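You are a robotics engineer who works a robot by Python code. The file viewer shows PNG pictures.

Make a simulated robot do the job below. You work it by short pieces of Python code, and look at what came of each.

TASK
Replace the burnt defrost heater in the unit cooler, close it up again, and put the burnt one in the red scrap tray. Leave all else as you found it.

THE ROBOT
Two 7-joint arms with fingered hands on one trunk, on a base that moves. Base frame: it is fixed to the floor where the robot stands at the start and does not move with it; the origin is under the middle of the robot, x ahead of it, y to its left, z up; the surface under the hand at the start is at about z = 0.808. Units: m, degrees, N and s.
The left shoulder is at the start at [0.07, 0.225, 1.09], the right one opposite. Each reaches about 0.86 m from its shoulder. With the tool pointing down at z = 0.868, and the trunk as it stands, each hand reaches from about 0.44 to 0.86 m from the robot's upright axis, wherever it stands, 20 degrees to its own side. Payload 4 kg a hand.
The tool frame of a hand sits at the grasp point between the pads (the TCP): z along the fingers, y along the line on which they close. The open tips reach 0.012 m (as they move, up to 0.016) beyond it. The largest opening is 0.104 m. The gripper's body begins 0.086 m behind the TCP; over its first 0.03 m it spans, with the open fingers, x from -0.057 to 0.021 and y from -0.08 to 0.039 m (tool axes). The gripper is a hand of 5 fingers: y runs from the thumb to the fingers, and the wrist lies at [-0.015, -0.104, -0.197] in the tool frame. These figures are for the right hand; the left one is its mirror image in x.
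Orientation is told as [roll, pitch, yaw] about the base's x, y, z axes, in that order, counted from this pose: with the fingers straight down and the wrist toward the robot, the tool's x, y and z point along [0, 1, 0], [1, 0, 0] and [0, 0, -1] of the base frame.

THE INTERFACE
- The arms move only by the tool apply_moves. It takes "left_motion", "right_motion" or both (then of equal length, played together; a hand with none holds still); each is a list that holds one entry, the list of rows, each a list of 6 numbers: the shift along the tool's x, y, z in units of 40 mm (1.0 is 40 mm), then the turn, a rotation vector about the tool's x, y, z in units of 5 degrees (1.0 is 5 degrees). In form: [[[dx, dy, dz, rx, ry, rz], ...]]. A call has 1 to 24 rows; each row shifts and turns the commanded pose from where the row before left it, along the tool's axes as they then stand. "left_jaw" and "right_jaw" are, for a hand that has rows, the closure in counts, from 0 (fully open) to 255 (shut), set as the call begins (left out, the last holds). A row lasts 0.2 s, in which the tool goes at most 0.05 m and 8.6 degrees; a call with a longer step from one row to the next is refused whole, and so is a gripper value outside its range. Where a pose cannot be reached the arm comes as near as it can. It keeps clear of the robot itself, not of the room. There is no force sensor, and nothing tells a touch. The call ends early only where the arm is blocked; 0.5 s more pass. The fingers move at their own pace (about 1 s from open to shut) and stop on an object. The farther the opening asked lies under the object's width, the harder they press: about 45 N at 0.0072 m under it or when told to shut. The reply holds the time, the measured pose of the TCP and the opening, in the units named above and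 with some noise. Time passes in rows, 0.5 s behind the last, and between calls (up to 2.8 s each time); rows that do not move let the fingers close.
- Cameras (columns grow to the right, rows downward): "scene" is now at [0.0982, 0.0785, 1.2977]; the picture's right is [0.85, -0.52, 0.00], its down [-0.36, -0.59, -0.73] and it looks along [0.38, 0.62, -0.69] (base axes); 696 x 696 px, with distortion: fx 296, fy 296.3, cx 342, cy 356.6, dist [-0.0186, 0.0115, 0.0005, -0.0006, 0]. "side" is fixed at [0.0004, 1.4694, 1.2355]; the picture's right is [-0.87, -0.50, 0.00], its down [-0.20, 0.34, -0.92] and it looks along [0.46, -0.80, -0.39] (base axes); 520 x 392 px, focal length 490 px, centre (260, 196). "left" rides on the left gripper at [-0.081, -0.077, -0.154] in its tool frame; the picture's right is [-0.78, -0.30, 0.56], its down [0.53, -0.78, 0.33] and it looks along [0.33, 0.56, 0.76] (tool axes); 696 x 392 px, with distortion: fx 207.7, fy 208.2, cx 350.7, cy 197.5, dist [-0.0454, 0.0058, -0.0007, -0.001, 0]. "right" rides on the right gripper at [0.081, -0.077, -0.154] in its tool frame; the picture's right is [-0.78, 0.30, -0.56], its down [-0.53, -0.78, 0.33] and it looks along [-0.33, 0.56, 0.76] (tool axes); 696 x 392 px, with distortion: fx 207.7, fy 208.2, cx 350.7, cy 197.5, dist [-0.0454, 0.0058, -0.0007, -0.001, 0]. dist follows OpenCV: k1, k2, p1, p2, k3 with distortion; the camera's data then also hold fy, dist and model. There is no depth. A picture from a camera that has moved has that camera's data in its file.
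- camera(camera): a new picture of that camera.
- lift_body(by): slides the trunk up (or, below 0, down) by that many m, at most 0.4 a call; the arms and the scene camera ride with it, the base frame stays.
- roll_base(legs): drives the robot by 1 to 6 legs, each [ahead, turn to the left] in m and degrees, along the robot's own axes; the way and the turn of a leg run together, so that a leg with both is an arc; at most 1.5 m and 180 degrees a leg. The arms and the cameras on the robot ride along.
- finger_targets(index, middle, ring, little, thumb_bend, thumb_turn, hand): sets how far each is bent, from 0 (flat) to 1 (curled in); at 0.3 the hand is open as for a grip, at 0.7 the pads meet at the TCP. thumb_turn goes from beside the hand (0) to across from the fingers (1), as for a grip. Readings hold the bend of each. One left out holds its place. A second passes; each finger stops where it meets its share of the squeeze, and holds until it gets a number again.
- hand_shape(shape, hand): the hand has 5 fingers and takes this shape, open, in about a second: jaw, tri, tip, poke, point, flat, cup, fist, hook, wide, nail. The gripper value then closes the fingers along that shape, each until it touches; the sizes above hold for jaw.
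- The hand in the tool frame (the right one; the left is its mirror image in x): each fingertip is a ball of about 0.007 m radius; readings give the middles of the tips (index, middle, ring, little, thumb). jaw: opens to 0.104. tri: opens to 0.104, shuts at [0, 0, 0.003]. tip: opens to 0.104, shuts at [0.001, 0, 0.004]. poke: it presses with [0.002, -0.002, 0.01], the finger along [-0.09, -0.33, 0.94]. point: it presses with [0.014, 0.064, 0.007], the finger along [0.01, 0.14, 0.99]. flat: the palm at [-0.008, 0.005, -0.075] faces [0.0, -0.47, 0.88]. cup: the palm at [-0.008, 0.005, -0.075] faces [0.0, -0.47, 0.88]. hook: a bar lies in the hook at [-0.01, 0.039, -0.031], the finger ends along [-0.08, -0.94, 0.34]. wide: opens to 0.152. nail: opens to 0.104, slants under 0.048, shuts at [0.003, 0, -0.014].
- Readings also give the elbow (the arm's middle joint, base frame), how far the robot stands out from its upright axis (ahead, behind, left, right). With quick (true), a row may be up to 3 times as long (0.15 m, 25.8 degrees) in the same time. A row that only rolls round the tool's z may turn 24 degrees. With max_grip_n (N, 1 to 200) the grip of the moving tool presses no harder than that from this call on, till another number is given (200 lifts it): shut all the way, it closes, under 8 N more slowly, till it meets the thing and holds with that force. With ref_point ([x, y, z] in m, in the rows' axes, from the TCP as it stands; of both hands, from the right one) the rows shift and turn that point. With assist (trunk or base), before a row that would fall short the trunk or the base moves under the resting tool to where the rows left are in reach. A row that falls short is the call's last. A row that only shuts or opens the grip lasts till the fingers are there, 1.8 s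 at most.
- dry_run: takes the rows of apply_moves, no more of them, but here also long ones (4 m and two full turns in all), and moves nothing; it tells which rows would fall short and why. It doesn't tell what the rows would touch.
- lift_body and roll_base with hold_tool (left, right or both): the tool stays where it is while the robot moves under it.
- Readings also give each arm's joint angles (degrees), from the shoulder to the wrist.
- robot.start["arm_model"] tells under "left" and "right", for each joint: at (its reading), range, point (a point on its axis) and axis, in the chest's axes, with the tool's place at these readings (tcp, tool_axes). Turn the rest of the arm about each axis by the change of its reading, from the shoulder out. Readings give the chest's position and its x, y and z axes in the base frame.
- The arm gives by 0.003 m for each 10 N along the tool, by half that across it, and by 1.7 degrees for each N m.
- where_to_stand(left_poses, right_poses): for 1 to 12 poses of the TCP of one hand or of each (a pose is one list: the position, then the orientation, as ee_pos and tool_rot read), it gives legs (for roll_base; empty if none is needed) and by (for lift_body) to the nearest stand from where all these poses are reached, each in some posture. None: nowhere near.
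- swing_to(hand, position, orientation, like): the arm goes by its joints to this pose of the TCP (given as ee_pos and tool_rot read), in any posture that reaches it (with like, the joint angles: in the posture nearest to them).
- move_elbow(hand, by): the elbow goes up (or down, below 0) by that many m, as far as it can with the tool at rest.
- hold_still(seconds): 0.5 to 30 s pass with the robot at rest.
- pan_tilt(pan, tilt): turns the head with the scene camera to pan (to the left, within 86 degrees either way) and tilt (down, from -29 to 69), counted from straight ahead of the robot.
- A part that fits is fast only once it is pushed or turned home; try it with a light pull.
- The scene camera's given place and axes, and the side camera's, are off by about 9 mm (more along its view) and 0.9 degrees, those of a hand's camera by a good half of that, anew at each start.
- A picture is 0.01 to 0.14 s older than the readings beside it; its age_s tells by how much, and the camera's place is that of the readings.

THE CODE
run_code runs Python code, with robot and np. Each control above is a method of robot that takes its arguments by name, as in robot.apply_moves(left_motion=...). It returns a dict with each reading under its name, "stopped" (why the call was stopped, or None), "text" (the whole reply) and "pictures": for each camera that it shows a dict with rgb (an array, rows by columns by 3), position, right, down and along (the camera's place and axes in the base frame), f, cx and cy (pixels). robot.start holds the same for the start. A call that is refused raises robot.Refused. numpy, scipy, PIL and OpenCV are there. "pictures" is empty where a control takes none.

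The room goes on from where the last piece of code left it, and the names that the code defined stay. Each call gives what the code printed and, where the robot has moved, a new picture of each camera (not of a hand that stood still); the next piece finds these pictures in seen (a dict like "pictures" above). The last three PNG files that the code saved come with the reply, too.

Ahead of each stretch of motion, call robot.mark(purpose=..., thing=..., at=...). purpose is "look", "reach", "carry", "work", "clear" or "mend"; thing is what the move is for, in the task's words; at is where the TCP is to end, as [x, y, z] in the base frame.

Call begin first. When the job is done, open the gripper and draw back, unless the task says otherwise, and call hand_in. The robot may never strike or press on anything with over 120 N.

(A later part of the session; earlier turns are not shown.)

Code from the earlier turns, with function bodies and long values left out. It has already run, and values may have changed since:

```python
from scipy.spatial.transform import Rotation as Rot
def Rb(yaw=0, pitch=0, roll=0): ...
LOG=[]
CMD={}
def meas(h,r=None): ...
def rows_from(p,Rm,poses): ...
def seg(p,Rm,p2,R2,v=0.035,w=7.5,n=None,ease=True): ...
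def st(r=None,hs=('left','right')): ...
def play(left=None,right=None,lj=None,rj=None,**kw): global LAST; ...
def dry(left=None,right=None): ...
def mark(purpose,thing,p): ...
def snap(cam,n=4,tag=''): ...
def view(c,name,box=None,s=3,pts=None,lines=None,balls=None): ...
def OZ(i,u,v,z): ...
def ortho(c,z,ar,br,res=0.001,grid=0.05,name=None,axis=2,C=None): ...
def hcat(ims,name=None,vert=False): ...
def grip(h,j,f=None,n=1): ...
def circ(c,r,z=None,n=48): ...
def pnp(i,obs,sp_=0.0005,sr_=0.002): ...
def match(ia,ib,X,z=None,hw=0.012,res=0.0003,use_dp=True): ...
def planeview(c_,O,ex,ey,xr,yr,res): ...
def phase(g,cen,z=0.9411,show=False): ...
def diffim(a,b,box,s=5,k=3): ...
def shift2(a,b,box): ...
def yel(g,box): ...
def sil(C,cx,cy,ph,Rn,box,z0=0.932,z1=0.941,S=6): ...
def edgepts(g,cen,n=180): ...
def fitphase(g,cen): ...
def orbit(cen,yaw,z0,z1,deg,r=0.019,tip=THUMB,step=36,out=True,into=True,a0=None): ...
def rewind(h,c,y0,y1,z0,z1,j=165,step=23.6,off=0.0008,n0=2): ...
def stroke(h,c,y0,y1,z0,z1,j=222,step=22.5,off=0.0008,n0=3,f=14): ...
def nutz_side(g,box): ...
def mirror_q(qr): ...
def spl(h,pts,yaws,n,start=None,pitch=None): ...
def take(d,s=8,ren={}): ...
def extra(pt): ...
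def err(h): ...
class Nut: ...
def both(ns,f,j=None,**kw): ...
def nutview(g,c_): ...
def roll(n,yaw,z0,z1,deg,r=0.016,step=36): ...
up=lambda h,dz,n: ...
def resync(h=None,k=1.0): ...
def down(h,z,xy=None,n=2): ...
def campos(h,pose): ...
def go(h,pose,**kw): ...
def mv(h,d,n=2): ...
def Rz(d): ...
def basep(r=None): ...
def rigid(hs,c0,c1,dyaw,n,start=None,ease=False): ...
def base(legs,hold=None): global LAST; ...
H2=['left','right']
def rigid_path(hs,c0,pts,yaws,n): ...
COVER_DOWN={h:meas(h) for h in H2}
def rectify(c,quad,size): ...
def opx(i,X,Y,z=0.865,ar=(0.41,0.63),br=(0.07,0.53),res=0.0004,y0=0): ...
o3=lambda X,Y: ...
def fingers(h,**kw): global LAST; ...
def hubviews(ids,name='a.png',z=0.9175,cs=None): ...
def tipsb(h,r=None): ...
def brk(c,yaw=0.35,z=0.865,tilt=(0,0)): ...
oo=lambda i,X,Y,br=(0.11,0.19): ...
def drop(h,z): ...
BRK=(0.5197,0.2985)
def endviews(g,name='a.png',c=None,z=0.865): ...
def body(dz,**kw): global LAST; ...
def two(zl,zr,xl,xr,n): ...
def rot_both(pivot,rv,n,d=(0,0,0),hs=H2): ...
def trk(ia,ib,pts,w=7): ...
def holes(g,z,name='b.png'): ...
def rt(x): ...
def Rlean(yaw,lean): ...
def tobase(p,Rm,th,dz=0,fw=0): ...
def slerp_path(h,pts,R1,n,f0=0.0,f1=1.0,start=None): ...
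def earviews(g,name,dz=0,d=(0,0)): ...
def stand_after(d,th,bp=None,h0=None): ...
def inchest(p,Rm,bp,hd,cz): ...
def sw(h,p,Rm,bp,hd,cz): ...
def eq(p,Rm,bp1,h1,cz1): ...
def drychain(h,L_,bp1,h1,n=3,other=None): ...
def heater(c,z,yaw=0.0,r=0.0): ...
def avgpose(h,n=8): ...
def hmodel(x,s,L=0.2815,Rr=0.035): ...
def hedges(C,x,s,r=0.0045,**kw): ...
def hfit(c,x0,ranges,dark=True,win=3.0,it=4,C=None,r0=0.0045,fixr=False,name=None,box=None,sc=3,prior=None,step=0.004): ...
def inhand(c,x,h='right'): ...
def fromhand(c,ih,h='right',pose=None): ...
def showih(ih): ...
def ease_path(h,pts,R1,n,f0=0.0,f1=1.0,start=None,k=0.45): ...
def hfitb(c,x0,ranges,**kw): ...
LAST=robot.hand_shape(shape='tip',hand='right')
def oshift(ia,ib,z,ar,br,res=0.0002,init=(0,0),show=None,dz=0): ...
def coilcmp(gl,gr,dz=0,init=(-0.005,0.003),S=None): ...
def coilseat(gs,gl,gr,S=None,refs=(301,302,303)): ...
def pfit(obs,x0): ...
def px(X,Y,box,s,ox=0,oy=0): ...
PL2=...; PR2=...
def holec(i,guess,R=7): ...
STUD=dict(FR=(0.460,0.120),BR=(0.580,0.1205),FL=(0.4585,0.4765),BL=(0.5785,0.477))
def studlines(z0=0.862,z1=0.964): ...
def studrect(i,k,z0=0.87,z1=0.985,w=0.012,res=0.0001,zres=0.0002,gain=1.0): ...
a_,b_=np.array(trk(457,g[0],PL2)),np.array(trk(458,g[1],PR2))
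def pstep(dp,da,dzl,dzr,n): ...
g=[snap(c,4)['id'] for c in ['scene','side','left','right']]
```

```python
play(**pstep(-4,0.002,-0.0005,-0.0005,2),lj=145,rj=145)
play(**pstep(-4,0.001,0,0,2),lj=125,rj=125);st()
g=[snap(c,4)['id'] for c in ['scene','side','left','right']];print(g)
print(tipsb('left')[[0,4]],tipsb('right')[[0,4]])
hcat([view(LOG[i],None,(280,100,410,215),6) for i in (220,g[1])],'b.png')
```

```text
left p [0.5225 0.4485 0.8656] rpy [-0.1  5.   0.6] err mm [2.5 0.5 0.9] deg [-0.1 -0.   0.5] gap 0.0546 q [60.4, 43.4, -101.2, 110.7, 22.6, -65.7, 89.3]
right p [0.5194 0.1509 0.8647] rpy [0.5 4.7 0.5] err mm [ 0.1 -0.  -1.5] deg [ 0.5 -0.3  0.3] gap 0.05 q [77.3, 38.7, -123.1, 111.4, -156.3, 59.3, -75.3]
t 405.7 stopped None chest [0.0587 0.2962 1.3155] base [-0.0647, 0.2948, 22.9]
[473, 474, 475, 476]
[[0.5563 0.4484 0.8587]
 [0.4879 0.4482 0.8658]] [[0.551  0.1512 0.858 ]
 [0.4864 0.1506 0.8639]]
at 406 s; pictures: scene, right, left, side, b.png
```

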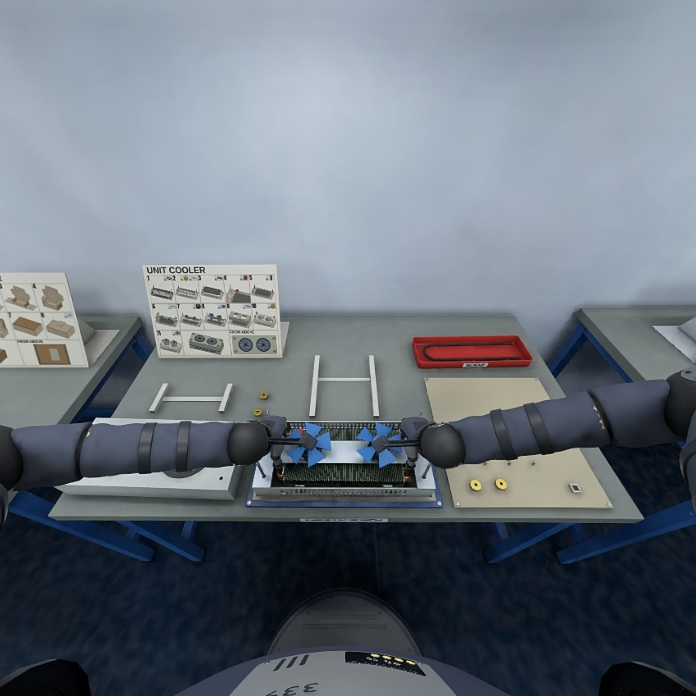

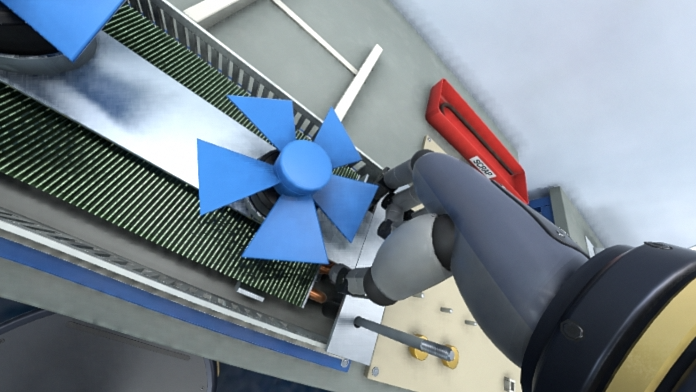

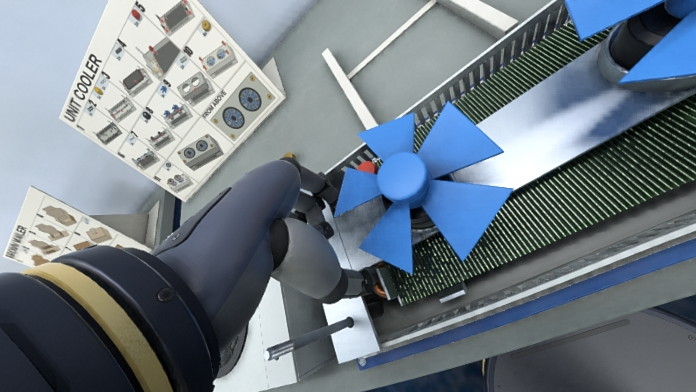

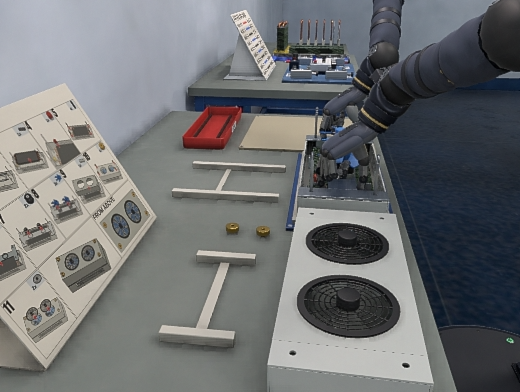

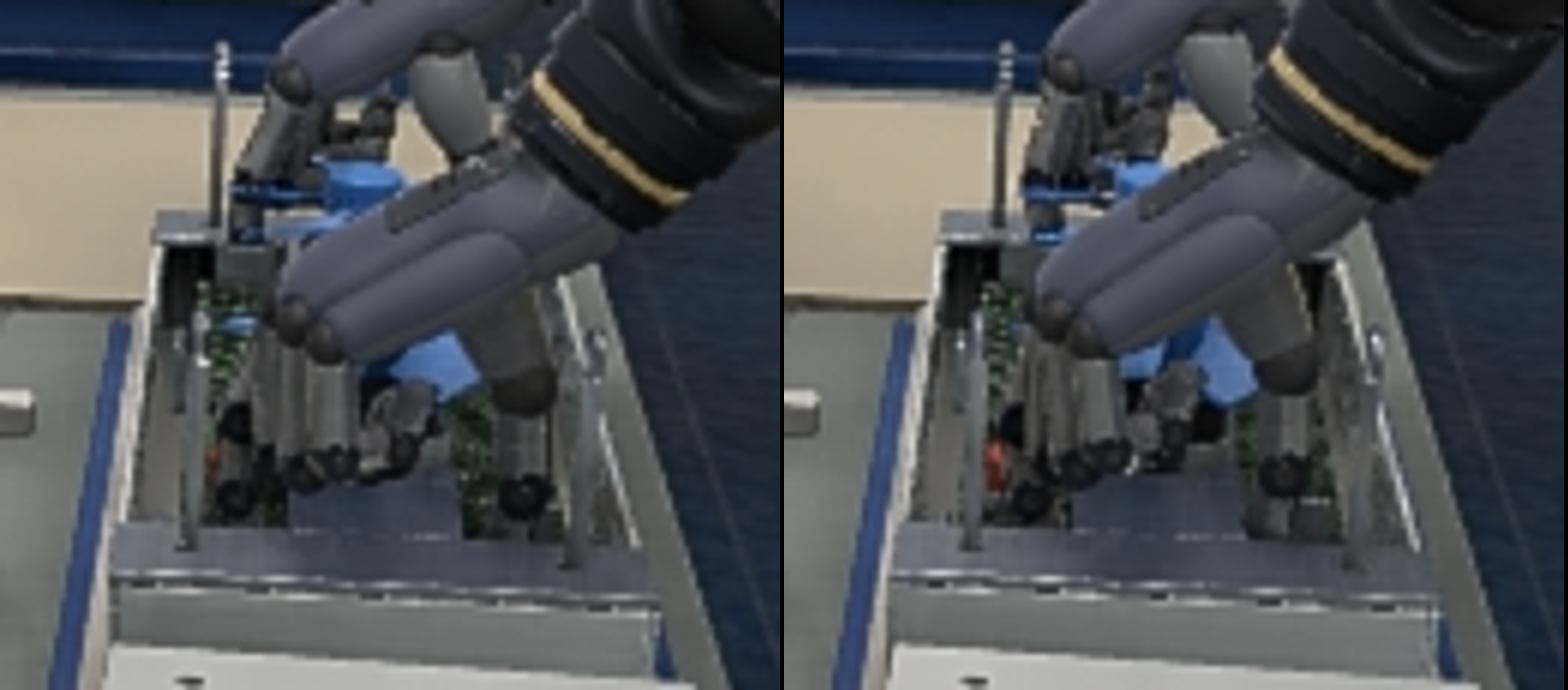

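```python
mark('clear','motor bracket',CMD['right'][0]+[0,0,0.11])
play(left=mv('left',(-0.001,-0.0005,0.001),1),right=mv('right',(0.001,-0.0015,0.001),1),lj=90,rj=90);st()
print(tipsb('left')[[0,4]],tipsb('right')[[0,4]])
last=None
for i in range(120,200):
    c=LOG[i];r=c['r']
    if r['t']==last: continue
    last=r['t']
    f=lambda h:(meas(h,r)[0].round(4).tolist(),Rot.from_matrix(meas(h,r)[1]@Rb(0).T).as_euler('xyz',degrees=True).round(1).tolist(),r[h+'_finger_gap'])
    print(i,c['cam'],round(r['t'],1),f('left'),f('right'),round(r['chest position'][2],3),round(basep(r)[1],1))
print(COVER_DOWN)
```

```text
left p [0.5202 0.4463 0.8665] rpy [-0.1  5.   0.6] err mm [ 1.1 -1.2  0.8] deg [-0.1 -0.   0.5] gap 0.0678 q [60.4, 43.5, -101.2, 111.1, 22.5, -65.9, 89.4]
right p [0.5217 0.1487 0.8663] rpy [0.5 4.6 0.5] err mm [ 1.4 -0.8 -0.9] deg [ 0.5 -0.4  0.3] gap 0.0564 q [77.5, 38.9, -123.1, 111.3, -156.3, 59.0, -75.5]
t 406.4 stopped None chest [0.0589 0.2961 1.3155] base [-0.0647, 0.2948, 22.9]
[[0.5602 0.447  0.8579]
 [0.479  0.446  0.8669]] [[0.5567 0.1487 0.8594]
 [0.4851 0.149  0.866 ]]
120 left 179.0 ([0.5777, 0.4784, 0.9522], [-0.3, -0.0, 35.0], 0.0212) ([0.4632, -0.0675, 0.8529], [-0.2, 0.1, -59.8], 0.0416) 1.239 0.1
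121 left 186.7 ([0.6654, 0.5444, 0.8444], [-0.2, -0.1, -68.2], 0.043) ([0.4634, -0.0673, 0.8528], [-0.2, 0.1, -59.8], 0.0416) 1.239 0.1
124 left 189.6 ([0.5201, 0.3794, 0.9681], [-0.2, -0.4, -40.1], 0.0466) ([0.52, 0.218, 0.9683], [-0.3, 0.1, 30.1], 0.0453) 1.237 0.1
126 side 193.0 ([0.5169, 0.3767, 0.9448], [-0.2, -0.3, -40.0], 0.0262) ([0.5178, 0.2191, 0.9441], [-0.1, -0.5, 29.9], 0.0196) 1.236 0.1
129 side 194.2 ([0.5171, 0.3781, 0.9502], [-0.3, -0.3, -40.0], 0.0222) ([0.5185, 0.2193, 0.9465], [0.0, -0.2, 29.9], 0.0202) 1.242 0.1
132 side 195.1 ([0.5183, 0.3775, 0.9501], [-0.3, -0.3, -40.0], 0.0222) ([0.519, 0.2206, 0.9485], [-0.1, -0.1, 29.9], 0.0202) 1.242 0.1
135 side 196.8 ([0.5188, 0.3791, 0.9722], [-0.3, -0.5, -40.1], 0.0219) ([0.5187, 0.2184, 0.9757], [-0.1, -0.1, 29.9], 0.0202) 1.242 0.1
138 side 198.5 ([0.518, 0.3781, 1.0468], [-0.2, -0.2, -40.1], 0.0215) ([0.5198, 0.2195, 1.0468], [-0.1, -0.2, 29.8], 0.0196) 1.238 0.1
144 side 204.5 ([0.521, 0.8273, 0.8909], [-0.4, 0.0, -40.6], 0.0222) ([0.5187, 0.6712, 0.8898], [0.2, 0.1, 30.2], 0.0196) 1.242 18.1
145 scene 205.3 ([0.5191, 0.8272, 0.8816], [-0.4, -0.1, -40.5], 0.0223) ([0.5179, 0.6703, 0.8813], [0.1, -0.1, 30.1], 0.0196) 1.242 18.1
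151 scene 211.2 ([0.5202, 0.5188, 1.0101], [-0.2, 0.2, -20.2], 0.0433) ([0.6205, 0.1295, 0.9989], [-0.1, -0.2, 20.5], 0.0443) 1.24 18.1
155 scene 216.2 ([0.5197, 0.2971, 0.9609], [0.0, 0.3, -0.1], 0.0727) ([0.5395, -0.0366, 1.0008], [0.2, -0.1, 1.9], 0.0443) 1.241 0.2
159 scene 218.3 ([0.5183, 0.2958, 0.9022], [0.2, 0.4, 0.4], 0.0727) ([0.5396, -0.0369, 1.0009], [0.2, -0.1, 1.9], 0.0443) 1.24 0.2
163 scene 219.6 ([0.5186, 0.2955, 0.8669], [0.2, 0.4, 0.3], 0.0726) ([0.5395, -0.0367, 1.001], [0.2, -0.2, 1.9], 0.0443) 1.24 0.2
167 scene 220.9 ([0.5189, 0.2957, 0.8671], [0.4, 0.1, -0.0], 0.0509) ([0.5395, -0.0365, 1.0009], [0.2, -0.1, 1.9], 0.0443) 1.24 0.2
171 scene 222.0 ([0.5198, 0.2955, 0.8778], [0.1, 0.3, 0.3], 0.0364) ([0.5399, -0.0361, 0.9991], [0.3, -0.1, 1.9], 0.0443) 1.24 0.2
175 scene 226.1 ([0.5194, 0.3776, 0.9471], [-0.2, 0.2, -40.1], 0.043) ([0.5208, 0.2193, 0.946], [0.0, 0.0, 29.6], 0.0443) 1.237 0.2
179 scene 227.2 ([0.5176, 0.3793, 0.9226], [-0.1, 0.2, -40.1], 0.0437) ([0.5178, 0.2204, 0.9207], [0.0, 0.0, 29.7], 0.0442) 1.238 0.2
183 scene 227.9 ([0.5182, 0.3781, 0.9216], [0.0, 0.3, -40.3], 0.0442) ([0.5198, 0.2189, 0.9205], [0.0, 0.0, 29.5], 0.0438) 1.236 0.2
187 scene 235.6 ([0.5179, 0.2966, 0.8719], [0.2, 0.0, 0.1], 0.0836) ([0.5605, 0.0177, 0.9975], [0.4, -0.4, 10.1], 0.0438) 1.238 0.2
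191 scene 239.5 ([0.5159, 0.2965, 0.8674], [0.0, -0.1, -0.2], 0.0499) ([0.5592, 0.017, 0.9975], [0.4, -0.4, 10.1], 0.0438) 1.24 0.2
195 scene 246.3 ([0.5198, 0.3788, 0.9331], [-0.3, 0.0, -35.4], 0.1218) ([0.522, 0.2203, 0.9364], [-0.1, -0.2, 27.7], 0.1221) 1.238 0.2
199 scene 247.4 ([0.5194, 0.3786, 0.8951], [-0.4, 0.1, -35.5], 0.1218) ([0.519, 0.2175, 0.8952], [-0.1, -0.2, 27.7], 0.1221) 1.238 0.2
{'left': (array([0.5191, 0.8272, 0.8816]), array([[ 0.6494,  0.7604, -0.0032],
       [ 0.7604, -0.6494, -0.0064],
       [-0.007 ,  0.0017, -1.    ]])), 'right': (array([0.5179, 0.6703, 0.8813]), array([[-0.5015,  0.8652,  0.0006],
       [ 0.8651,  0.5015,  0.0024],
       [ 0.0017,  0.0017, -1.    ]]))}
at 406 s; pictures: scene, right, left, side
```

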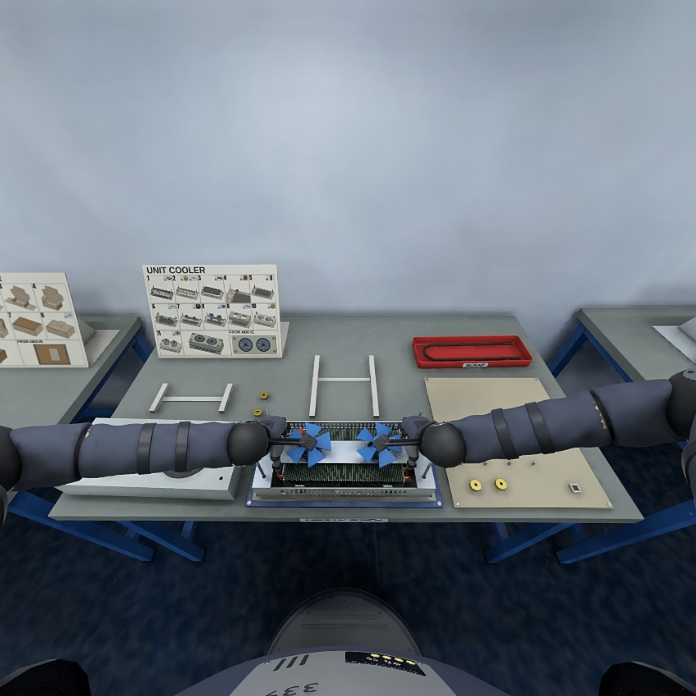

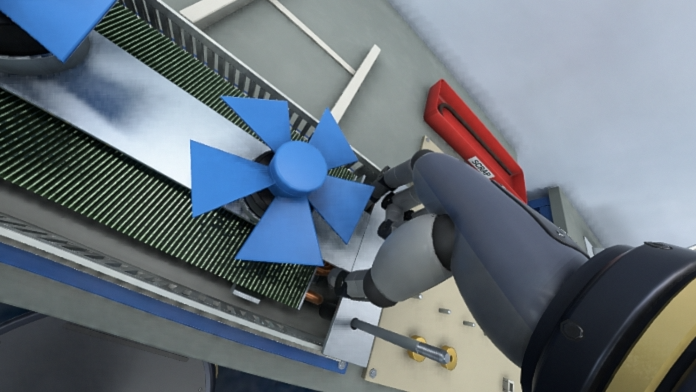

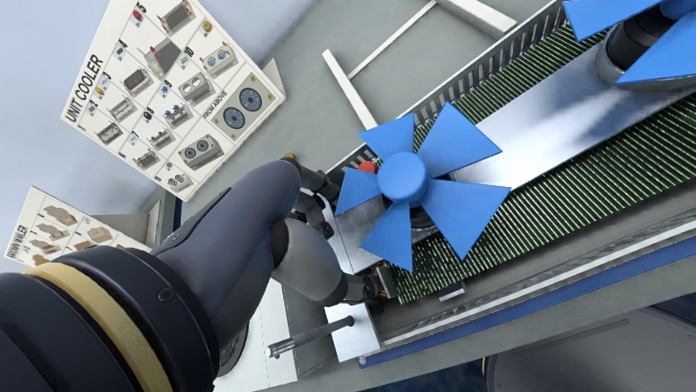

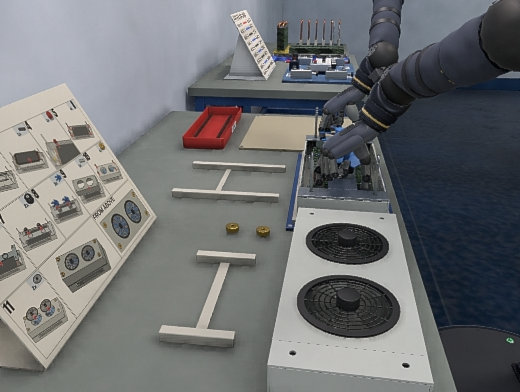

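```python
P={h:[(CMD[h][0]+[0,0,dz],Rot.from_rotvec([0,dp,0],degrees=True).as_matrix()@CMD[h][1]) for dz,dp in((0.008,0),(0.028,-1),(0.06,-2.5),(0.09,-4),(0.11,-5))] for h in H2}
play(**P);st()
g=[snap(c,8)['id'] for c in ['scene','side','left','right']];print(g)
hcat([view(LOG[i],None,(290,125,400,215),7) for i in (152,g[1])],'b.png')
hcat([view(LOG[g[2]],None,(290,130,560,360),3,lines=brk(BRK)),view(LOG[g[3]],None,(140,130,410,360),3,lines=brk(BRK))],'a.png')
for box in [(325,160,365,180),(325,136,360,150),(303,190,390,200)]: print(shift2(LOG[152],LOG[g[1]],box))
```

```text
left p [0.519  0.4461 0.9765] rpy [-0.1  0.1  0.5] err mm [-0.  -1.3  0.8] deg [-0.1  0.1  0.4] gap 0.0682 q [70.4, 48.4, -97.8, 125.7, 28.3, -76.3, 88.7]
right p [0.5213 0.1465 0.976 ] rpy [ 0.5 -0.4  0.5] err mm [ 1.1 -2.9 -1.2] deg [ 0.5 -0.4  0.4] gap 0.0687 q [89.5, 45.4, -120.2, 126.4, -150.3, 67.9, -78.1]
t 408.1 stopped None chest [0.0593 0.2962 1.317 ] base [-0.0647, 0.2948, 22.9]
[477, 478, 479, 480]
[1.   0.17]
[0.13 0.09]
[-0.38 -0.16]
at 408 s; pictures: scene, right, left, side, b.png, a.png
```

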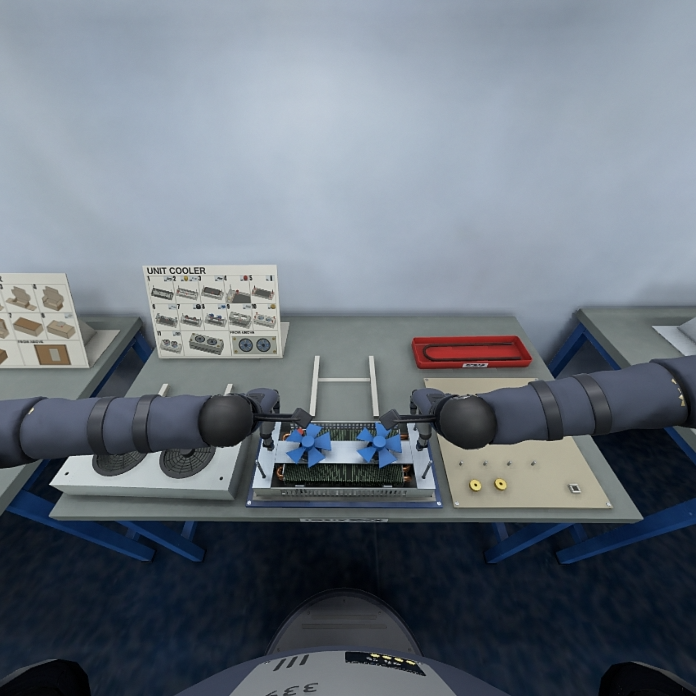

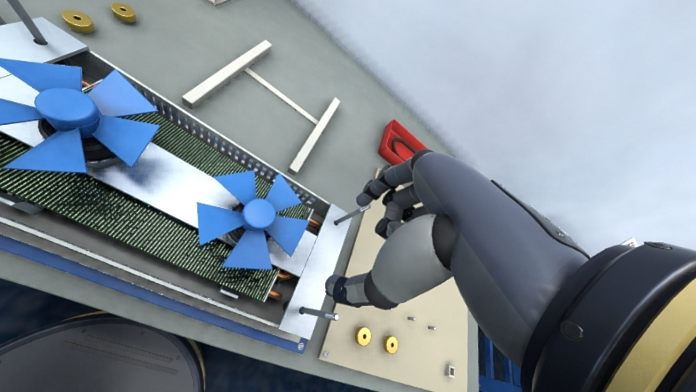

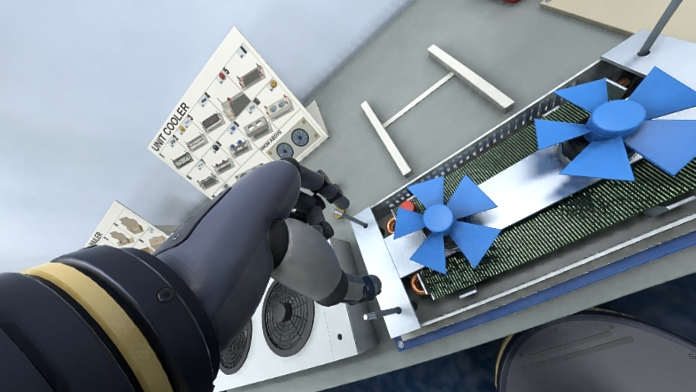

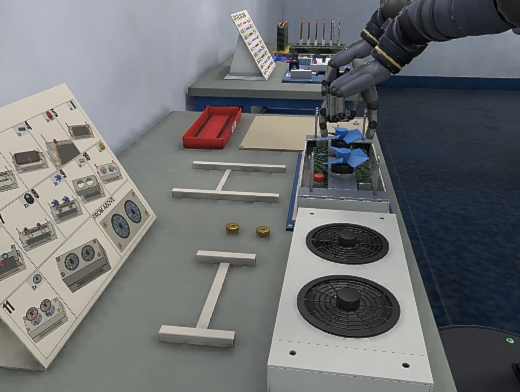

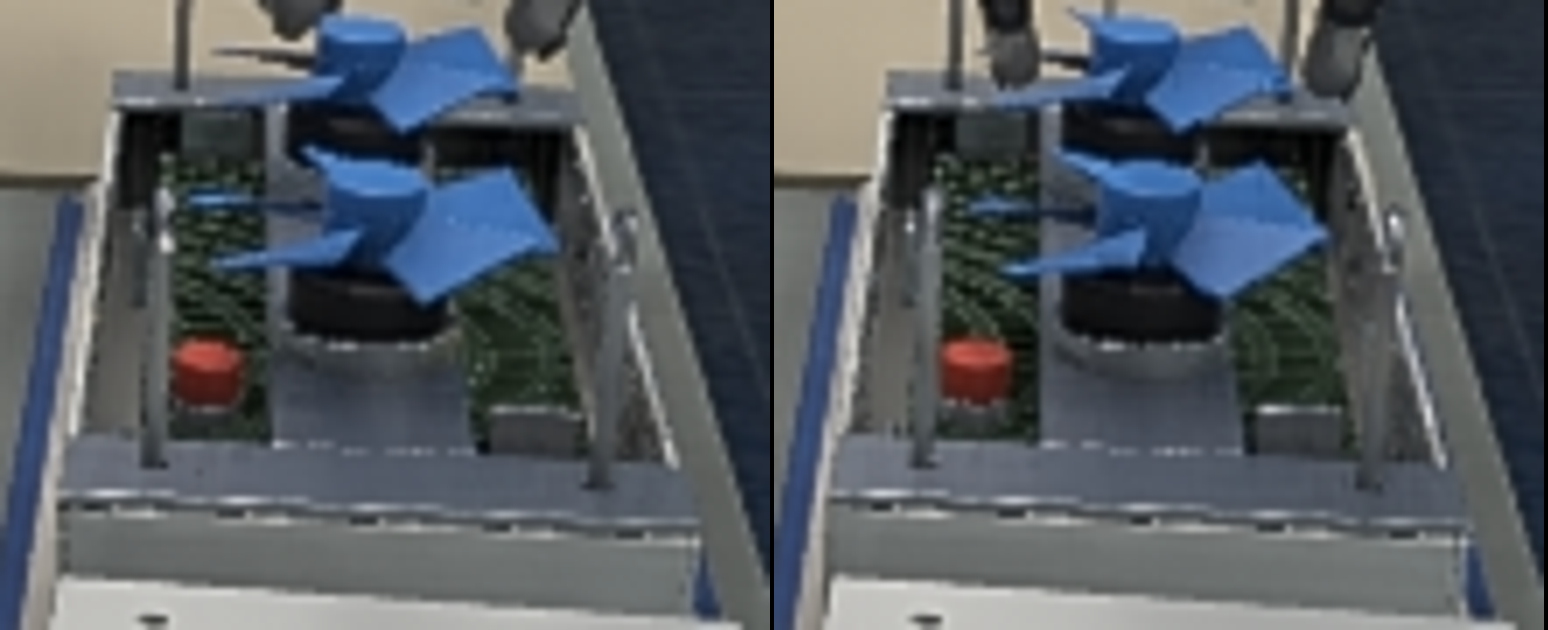

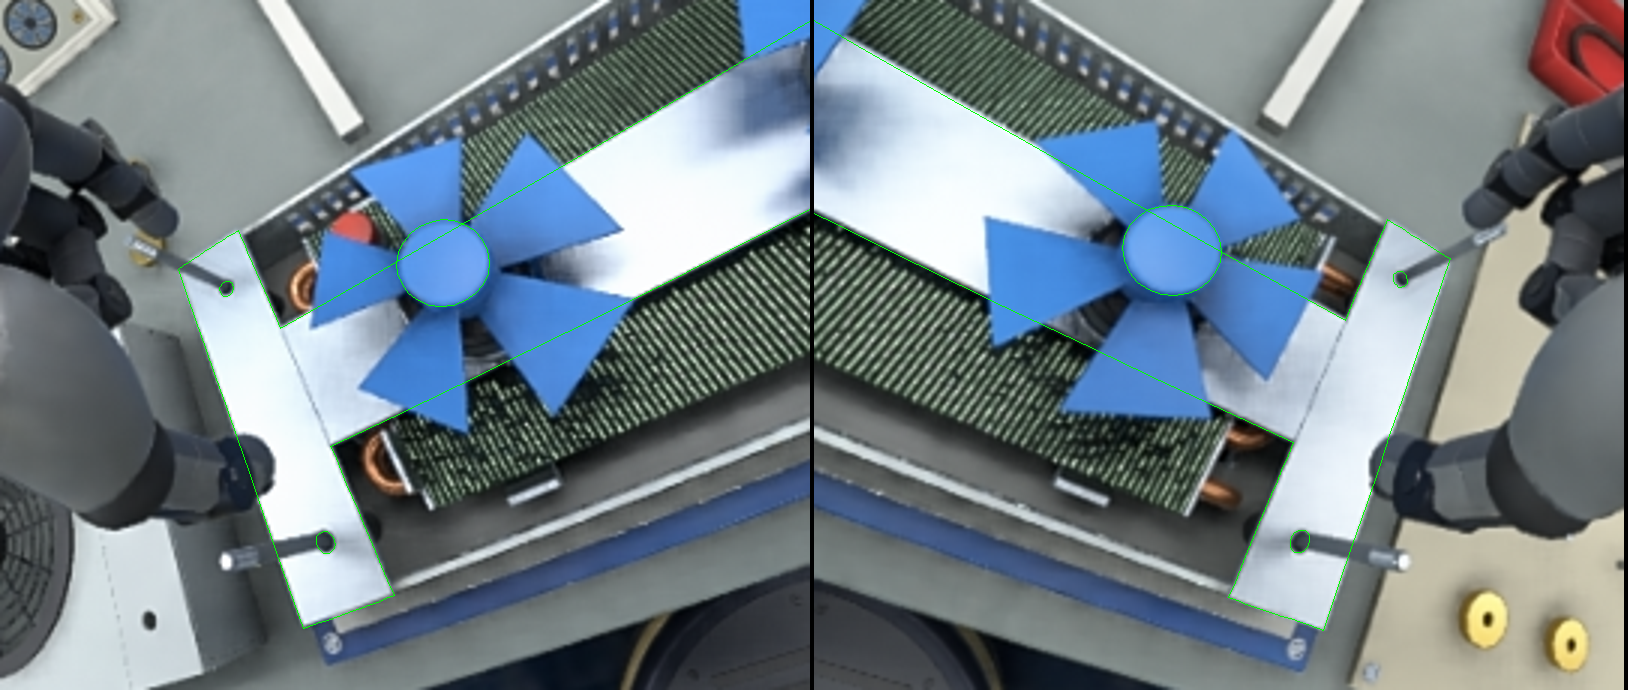

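```python
resync(None,0.7)
bp,hd=stand_after(0,18);cz=LAST['chest position'][2]
RCL,RCR=Rb(-40.5),Rb(30.1)
for cz1 in (cz,1.26):
    a={}
    for h,pp,RR_ in(('left',(0.5191,0.8272),RCL),('right',(0.5179,0.6703),RCR)):
        p,Rm=CMD[h];P=[]
        for z,b_ in ((0.96,0),(0.8816,0),(1.04,0),(1.04,-0.2)):
            p2,R2=eq((pp[0],pp[1]+b_,z),RR_,bp,hd,cz1);P+=seg(p,Rm,p2,R2,n=6,ease=False);p,Rm=p2,R2
        a[h+'_motion']=[rows_from(*CMD[h],P)]
    print(cz1,robot.dry_run(**a)['text'].split('fingertips')[0][:700])
```

```text
1.317 every row is in reach
left 
1.26 every row is in reach
left
at 408 s; pictures: scene, side
```

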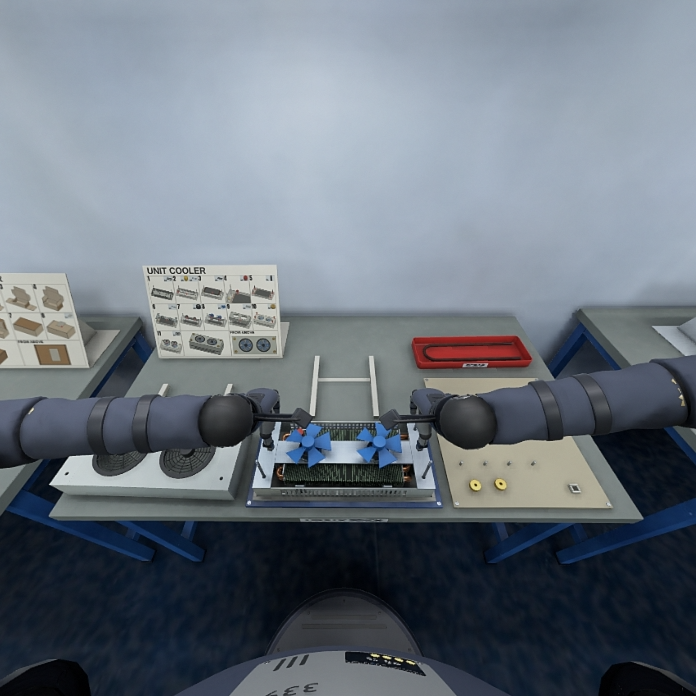

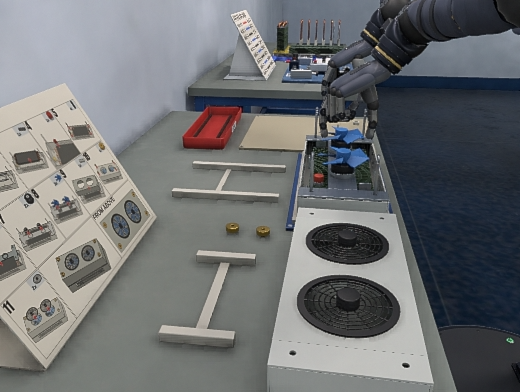

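```python
mark('reach','cover',(0.5179,0.6703,0.8816))
LAST=robot.hand_shape(shape='tri',hand='left');LAST=robot.hand_shape(shape='tri',hand='right')
base([[0,18]]);resync(None,0.8)
PL_=ease_path('left',[(0.49,0.72,0.98),(0.5175,0.815,0.955),(0.5191,0.8272,0.915)],RCL,14,f0=0.0,f1=0.9)
PR_=ease_path('right',[(0.53,0.52,0.985),(0.519,0.645,0.96),(0.5179,0.6703,0.915)],RCR,14,f0=0.0,f1=0.9)
for P in (PL_,PR_): print(max(np.linalg.norm(a[0]-b[0]) for a,b in zip(P,P[1:])),max(Rot.from_matrix(a[1].T@b[1]).magnitude()*57.3 for a,b in zip(P,P[1:])))
r=dry(left=PL_,right=PR_)
if 'every row is in reach' in r['text']:
    play(left=PL_,right=PR_,lj=145,rj=145);st()
    g=[snap(c,5)['id'] for c in ['scene','side','left','right']];print(g)
    hcat([ortho(LOG[g[2]],0.887,(0.48,0.56),(0.79,0.87),0.00015,0.01),ortho(LOG[g[3]],0.887,(0.48,0.56),(0.63,0.71),0.00015,0.01),ortho(LOG[g[0]],0.887,(0.48,0.56),(0.63,0.87),0.0003,0.01)],'a.png')
```

```text
base [0.0601 0.2941 0.    ] 17.900000000000002 None
0.029090688281856212 5.8013523477868025
0.03832164247630581 1.2084053372806562
every row is in reach
left fingertips at the last pose, as now bent (base frame): [[0.207, 0.939, 0.912], [0.213, 0.954, 0.911], [0.155, 0.99, 0.97], [0.158, 1.001, 0.977], [0.097, 0.982, 0.915]]
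right fingertips at the last pose, as now bent (base frame): [[0.241, 0.869, 0.916], [0.257, 0.86, 0.916], [0.23, 0.797, 0.975], [0.238, 0.789, 0.981], [0.179, 0.771, 0.917]]
left p [0.516  0.8293 0.9149] rpy [ -0.3   0.1 -39.8] err mm [-3.1  2.1 -0.1] deg [-0.2  0.3  0.7] gap 0.043 q [67.5, 51.9, -90.2, 57.9, 126.0, -49.6, -72.3]
right p [0.5133 0.6705 0.9203] rpy [ 0.4 -0.4 30.3] err mm [-4.6  0.2  5.3] deg [ 0.5 -0.1  0.2] gap 0.044 q [67.7, -16.9, -99.0, 54.9, -144.0, 62.7, -102.8]
t 415.4 stopped None chest [0.0599 0.2961 1.315 ] base [-0.0586, 0.2944, 40.7]
[481, 482, 483, 484]
at 415 s; pictures: scene, right, left, side, a.png
```

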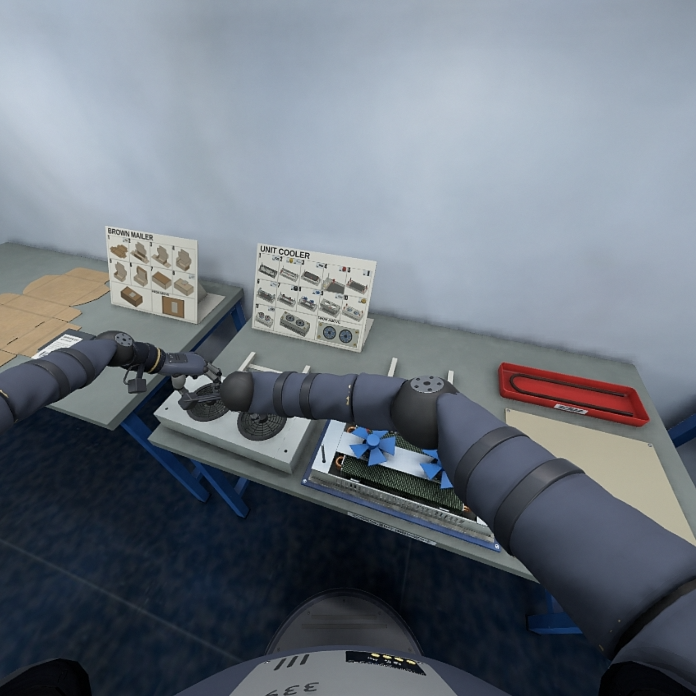

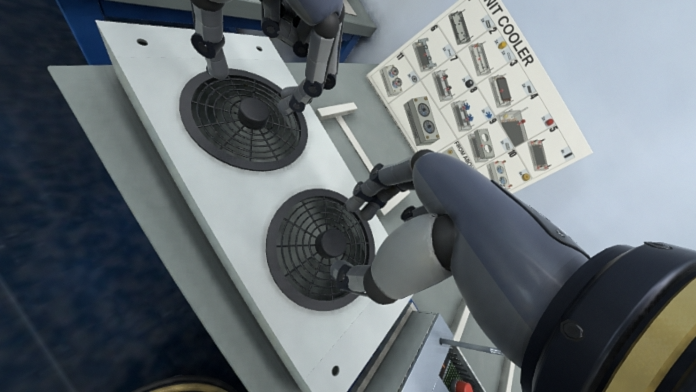

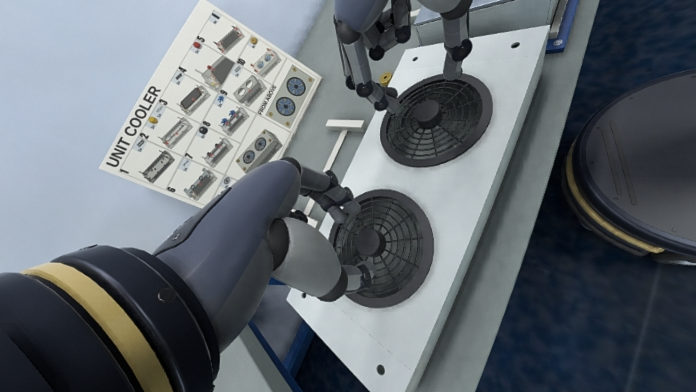

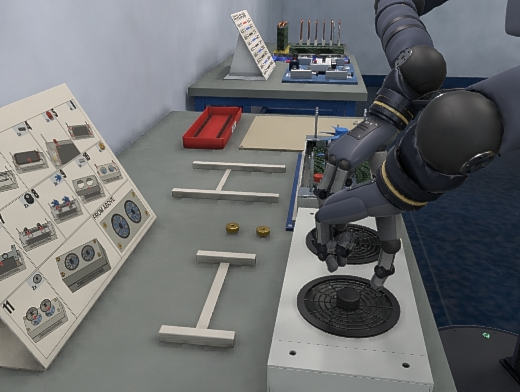

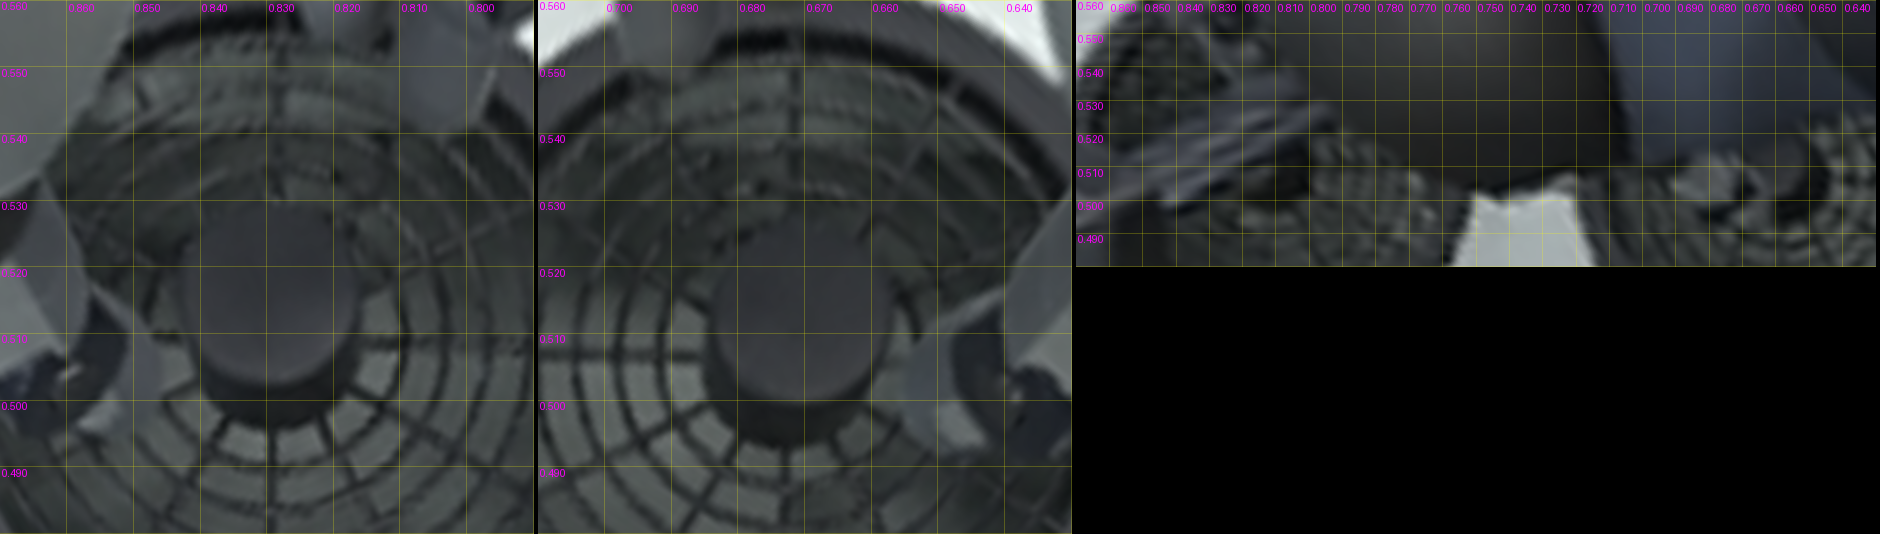

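```python
def holeo(i,c_,z,w=0.008,res=0.0001):
    im=np.array(ortho(LOG[i],z,(c_[0]-w,c_[0]+w),(c_[1]-w,c_[1]+w),res,0)).astype(float).mean(2)
    bg=np.median(np.r_[im[0],im[-1],im[:,0],im[:,-1]]);m=(im<bg-0.4*(bg-im.min()))
    from scipy.ndimage import binary_fill_holes
    m=binary_fill_holes(m);Y,X=np.nonzero(m)
    return np.array([c_[0]+w-Y.mean()*res,c_[1]+w-X.mean()*res]).round(4),round(2*np.sqrt(m.sum()/np.pi)*res*1000,1)
for i in (483,484,482):
    for k,c_ in dict(FL=(0.459,0.927),BL=(0.579,0.927),FR=(0.459,0.571),BR=(0.579,0.571)).items():
        try: print(i,k,holeo(i,c_,0.864))
        except Exception as e: print(i,k,'-')
hcat([ortho(LOG[i],0.882,(0.495,0.545),(b_-0.025,b_+0.025),0.00014,0.005) for i,b_ in((483,0.829),(484,0.829),(483,0.669),(484,0.669))],'a.png')
```

```text
483 FL (array([0.4632, 0.9291]), np.float64(7.9))
483 BL (array([0.5814, 0.9231]), np.float64(10.9))
483 FR (array([0.4552, 0.5751]), np.float64(7.4))
483 BR (array([0.5747, 0.5721]), np.float64(7.2))
484 FL (array([0.4643, 0.9266]), np.float64(7.1))
484 BL (array([0.5838, 0.9238]), np.float64(7.1))
484 FR (array([0.4556, 0.5734]), np.float64(7.7))
484 BR (array([0.5778, 0.5663]), np.float64(6.6))
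482 FL (array([0.4647, 0.932 ]), np.float64(6.0))
482 BL (array([0.5843, 0.9286]), np.float64(6.8))
482 FR (array([0.4581, 0.576 ]), np.float64(9.7))
482 BR (array([0.5752, 0.5736]), np.float64(7.0))
at 415 s; pictures: a.png
```

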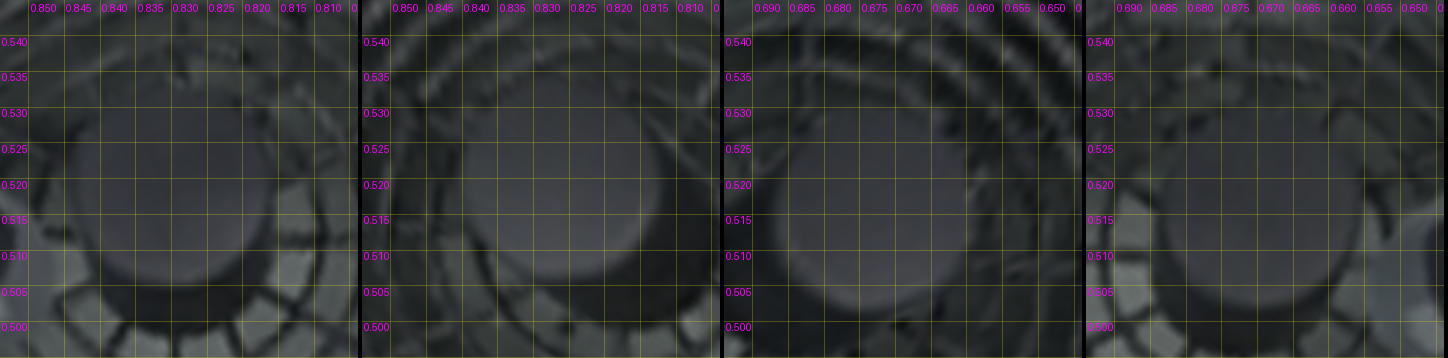

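```python
resync(None,0.9)
play(left=down('left',0.8800,(0.5210,0.8292),n=3),right=down('right',0.8800,(0.5175,0.6703),n=3));st()
ga=[snap(c,3)['id'] for c in ['left','right']]
t_=np.linspace(0,2*np.pi,30)
kn=lambda c_,z:[np.c_[c_[0]+0.014*np.cos(t_),c_[1]+0.014*np.sin(t_),z+0*t_]]
hcat([view(LOG[ga[0]],None,(300,180,430,310),5,lines=kn((0.5214,0.8298),0.879),balls=tipsb('left')[[0,1,4]]),view(LOG[ga[1]],None,(280,170,410,300),5,lines=kn((0.5176,0.670),0.879),balls=tipsb('right')[[0,1,4]])],'a.png')
hcat([view(LOG[147],None,(300,180,430,310),5),view(LOG[148],None,(280,170,410,300),5)],'b.png');print([LOG[i]['cam'] for i in range(144,151)])
```

```text
!! None t: 417.1
left_ee_pos: [0.1593, 0.9667, 0.8808]
left_tool_rot: [-0.3, 0.2, -17.0]
left_finger_gap: 0.043
left_shape: tri
left_bend: [0.53, 0.53, 0.95, 0.96, 0.53, 1.0]
left_fingertips: [[-0.0082, 0.0294, 0.0036], [0.0077, 0.0285, 0.0045], [0.025, -0.0069, -0.0547], [0.0363, -0.008, -0.0615], [0.0, -0.0302, 0.0038]]
left_joint angles: [64.5, 47.6, -90.4, 50.6, 129.5, -48.7, -77.8]
left_elbow: [-0.1446, 0.8255, 1.2172]
right_ee_pos: [0.2169, 0.8204, 0.8838]
right_tool_rot: [0.4, -0.4, 53.1]
right_finger_gap: 0.044
right_shape: tri
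right_bend: [0.53, 0.53, 0.95, 0.96, 0.53, 1.0]
right_fingertips: 
left p [0.5215 0.8294 0.8808] rpy [ -0.3   0.2 -39.8] err mm [0.5 0.2 0.8] deg [-0.1  0.3  0.7] gap 0.043 q [64.5, 47.6, -90.4, 50.6, 129.5, -48.7, -77.8]
right p [0.5179 0.6722 0.8838] rpy [ 0.4 -0.4 30.3] err mm [0.4 1.9 3.8] deg [ 0.5 -0.1  0.2] gap 0.044 q [64.2, -19.2, -101.3, 47.6, -145.3, 57.5, -103.3]
t 417.1 stopped None chest [0.0601 0.2966 1.3155] base [-0.0586, 0.2944, 40.7]
['side', 'scene', 'side', 'left', 'right', 'left', 'right']
at 417 s; pictures: scene, right, left, side, a.png, b.png
```

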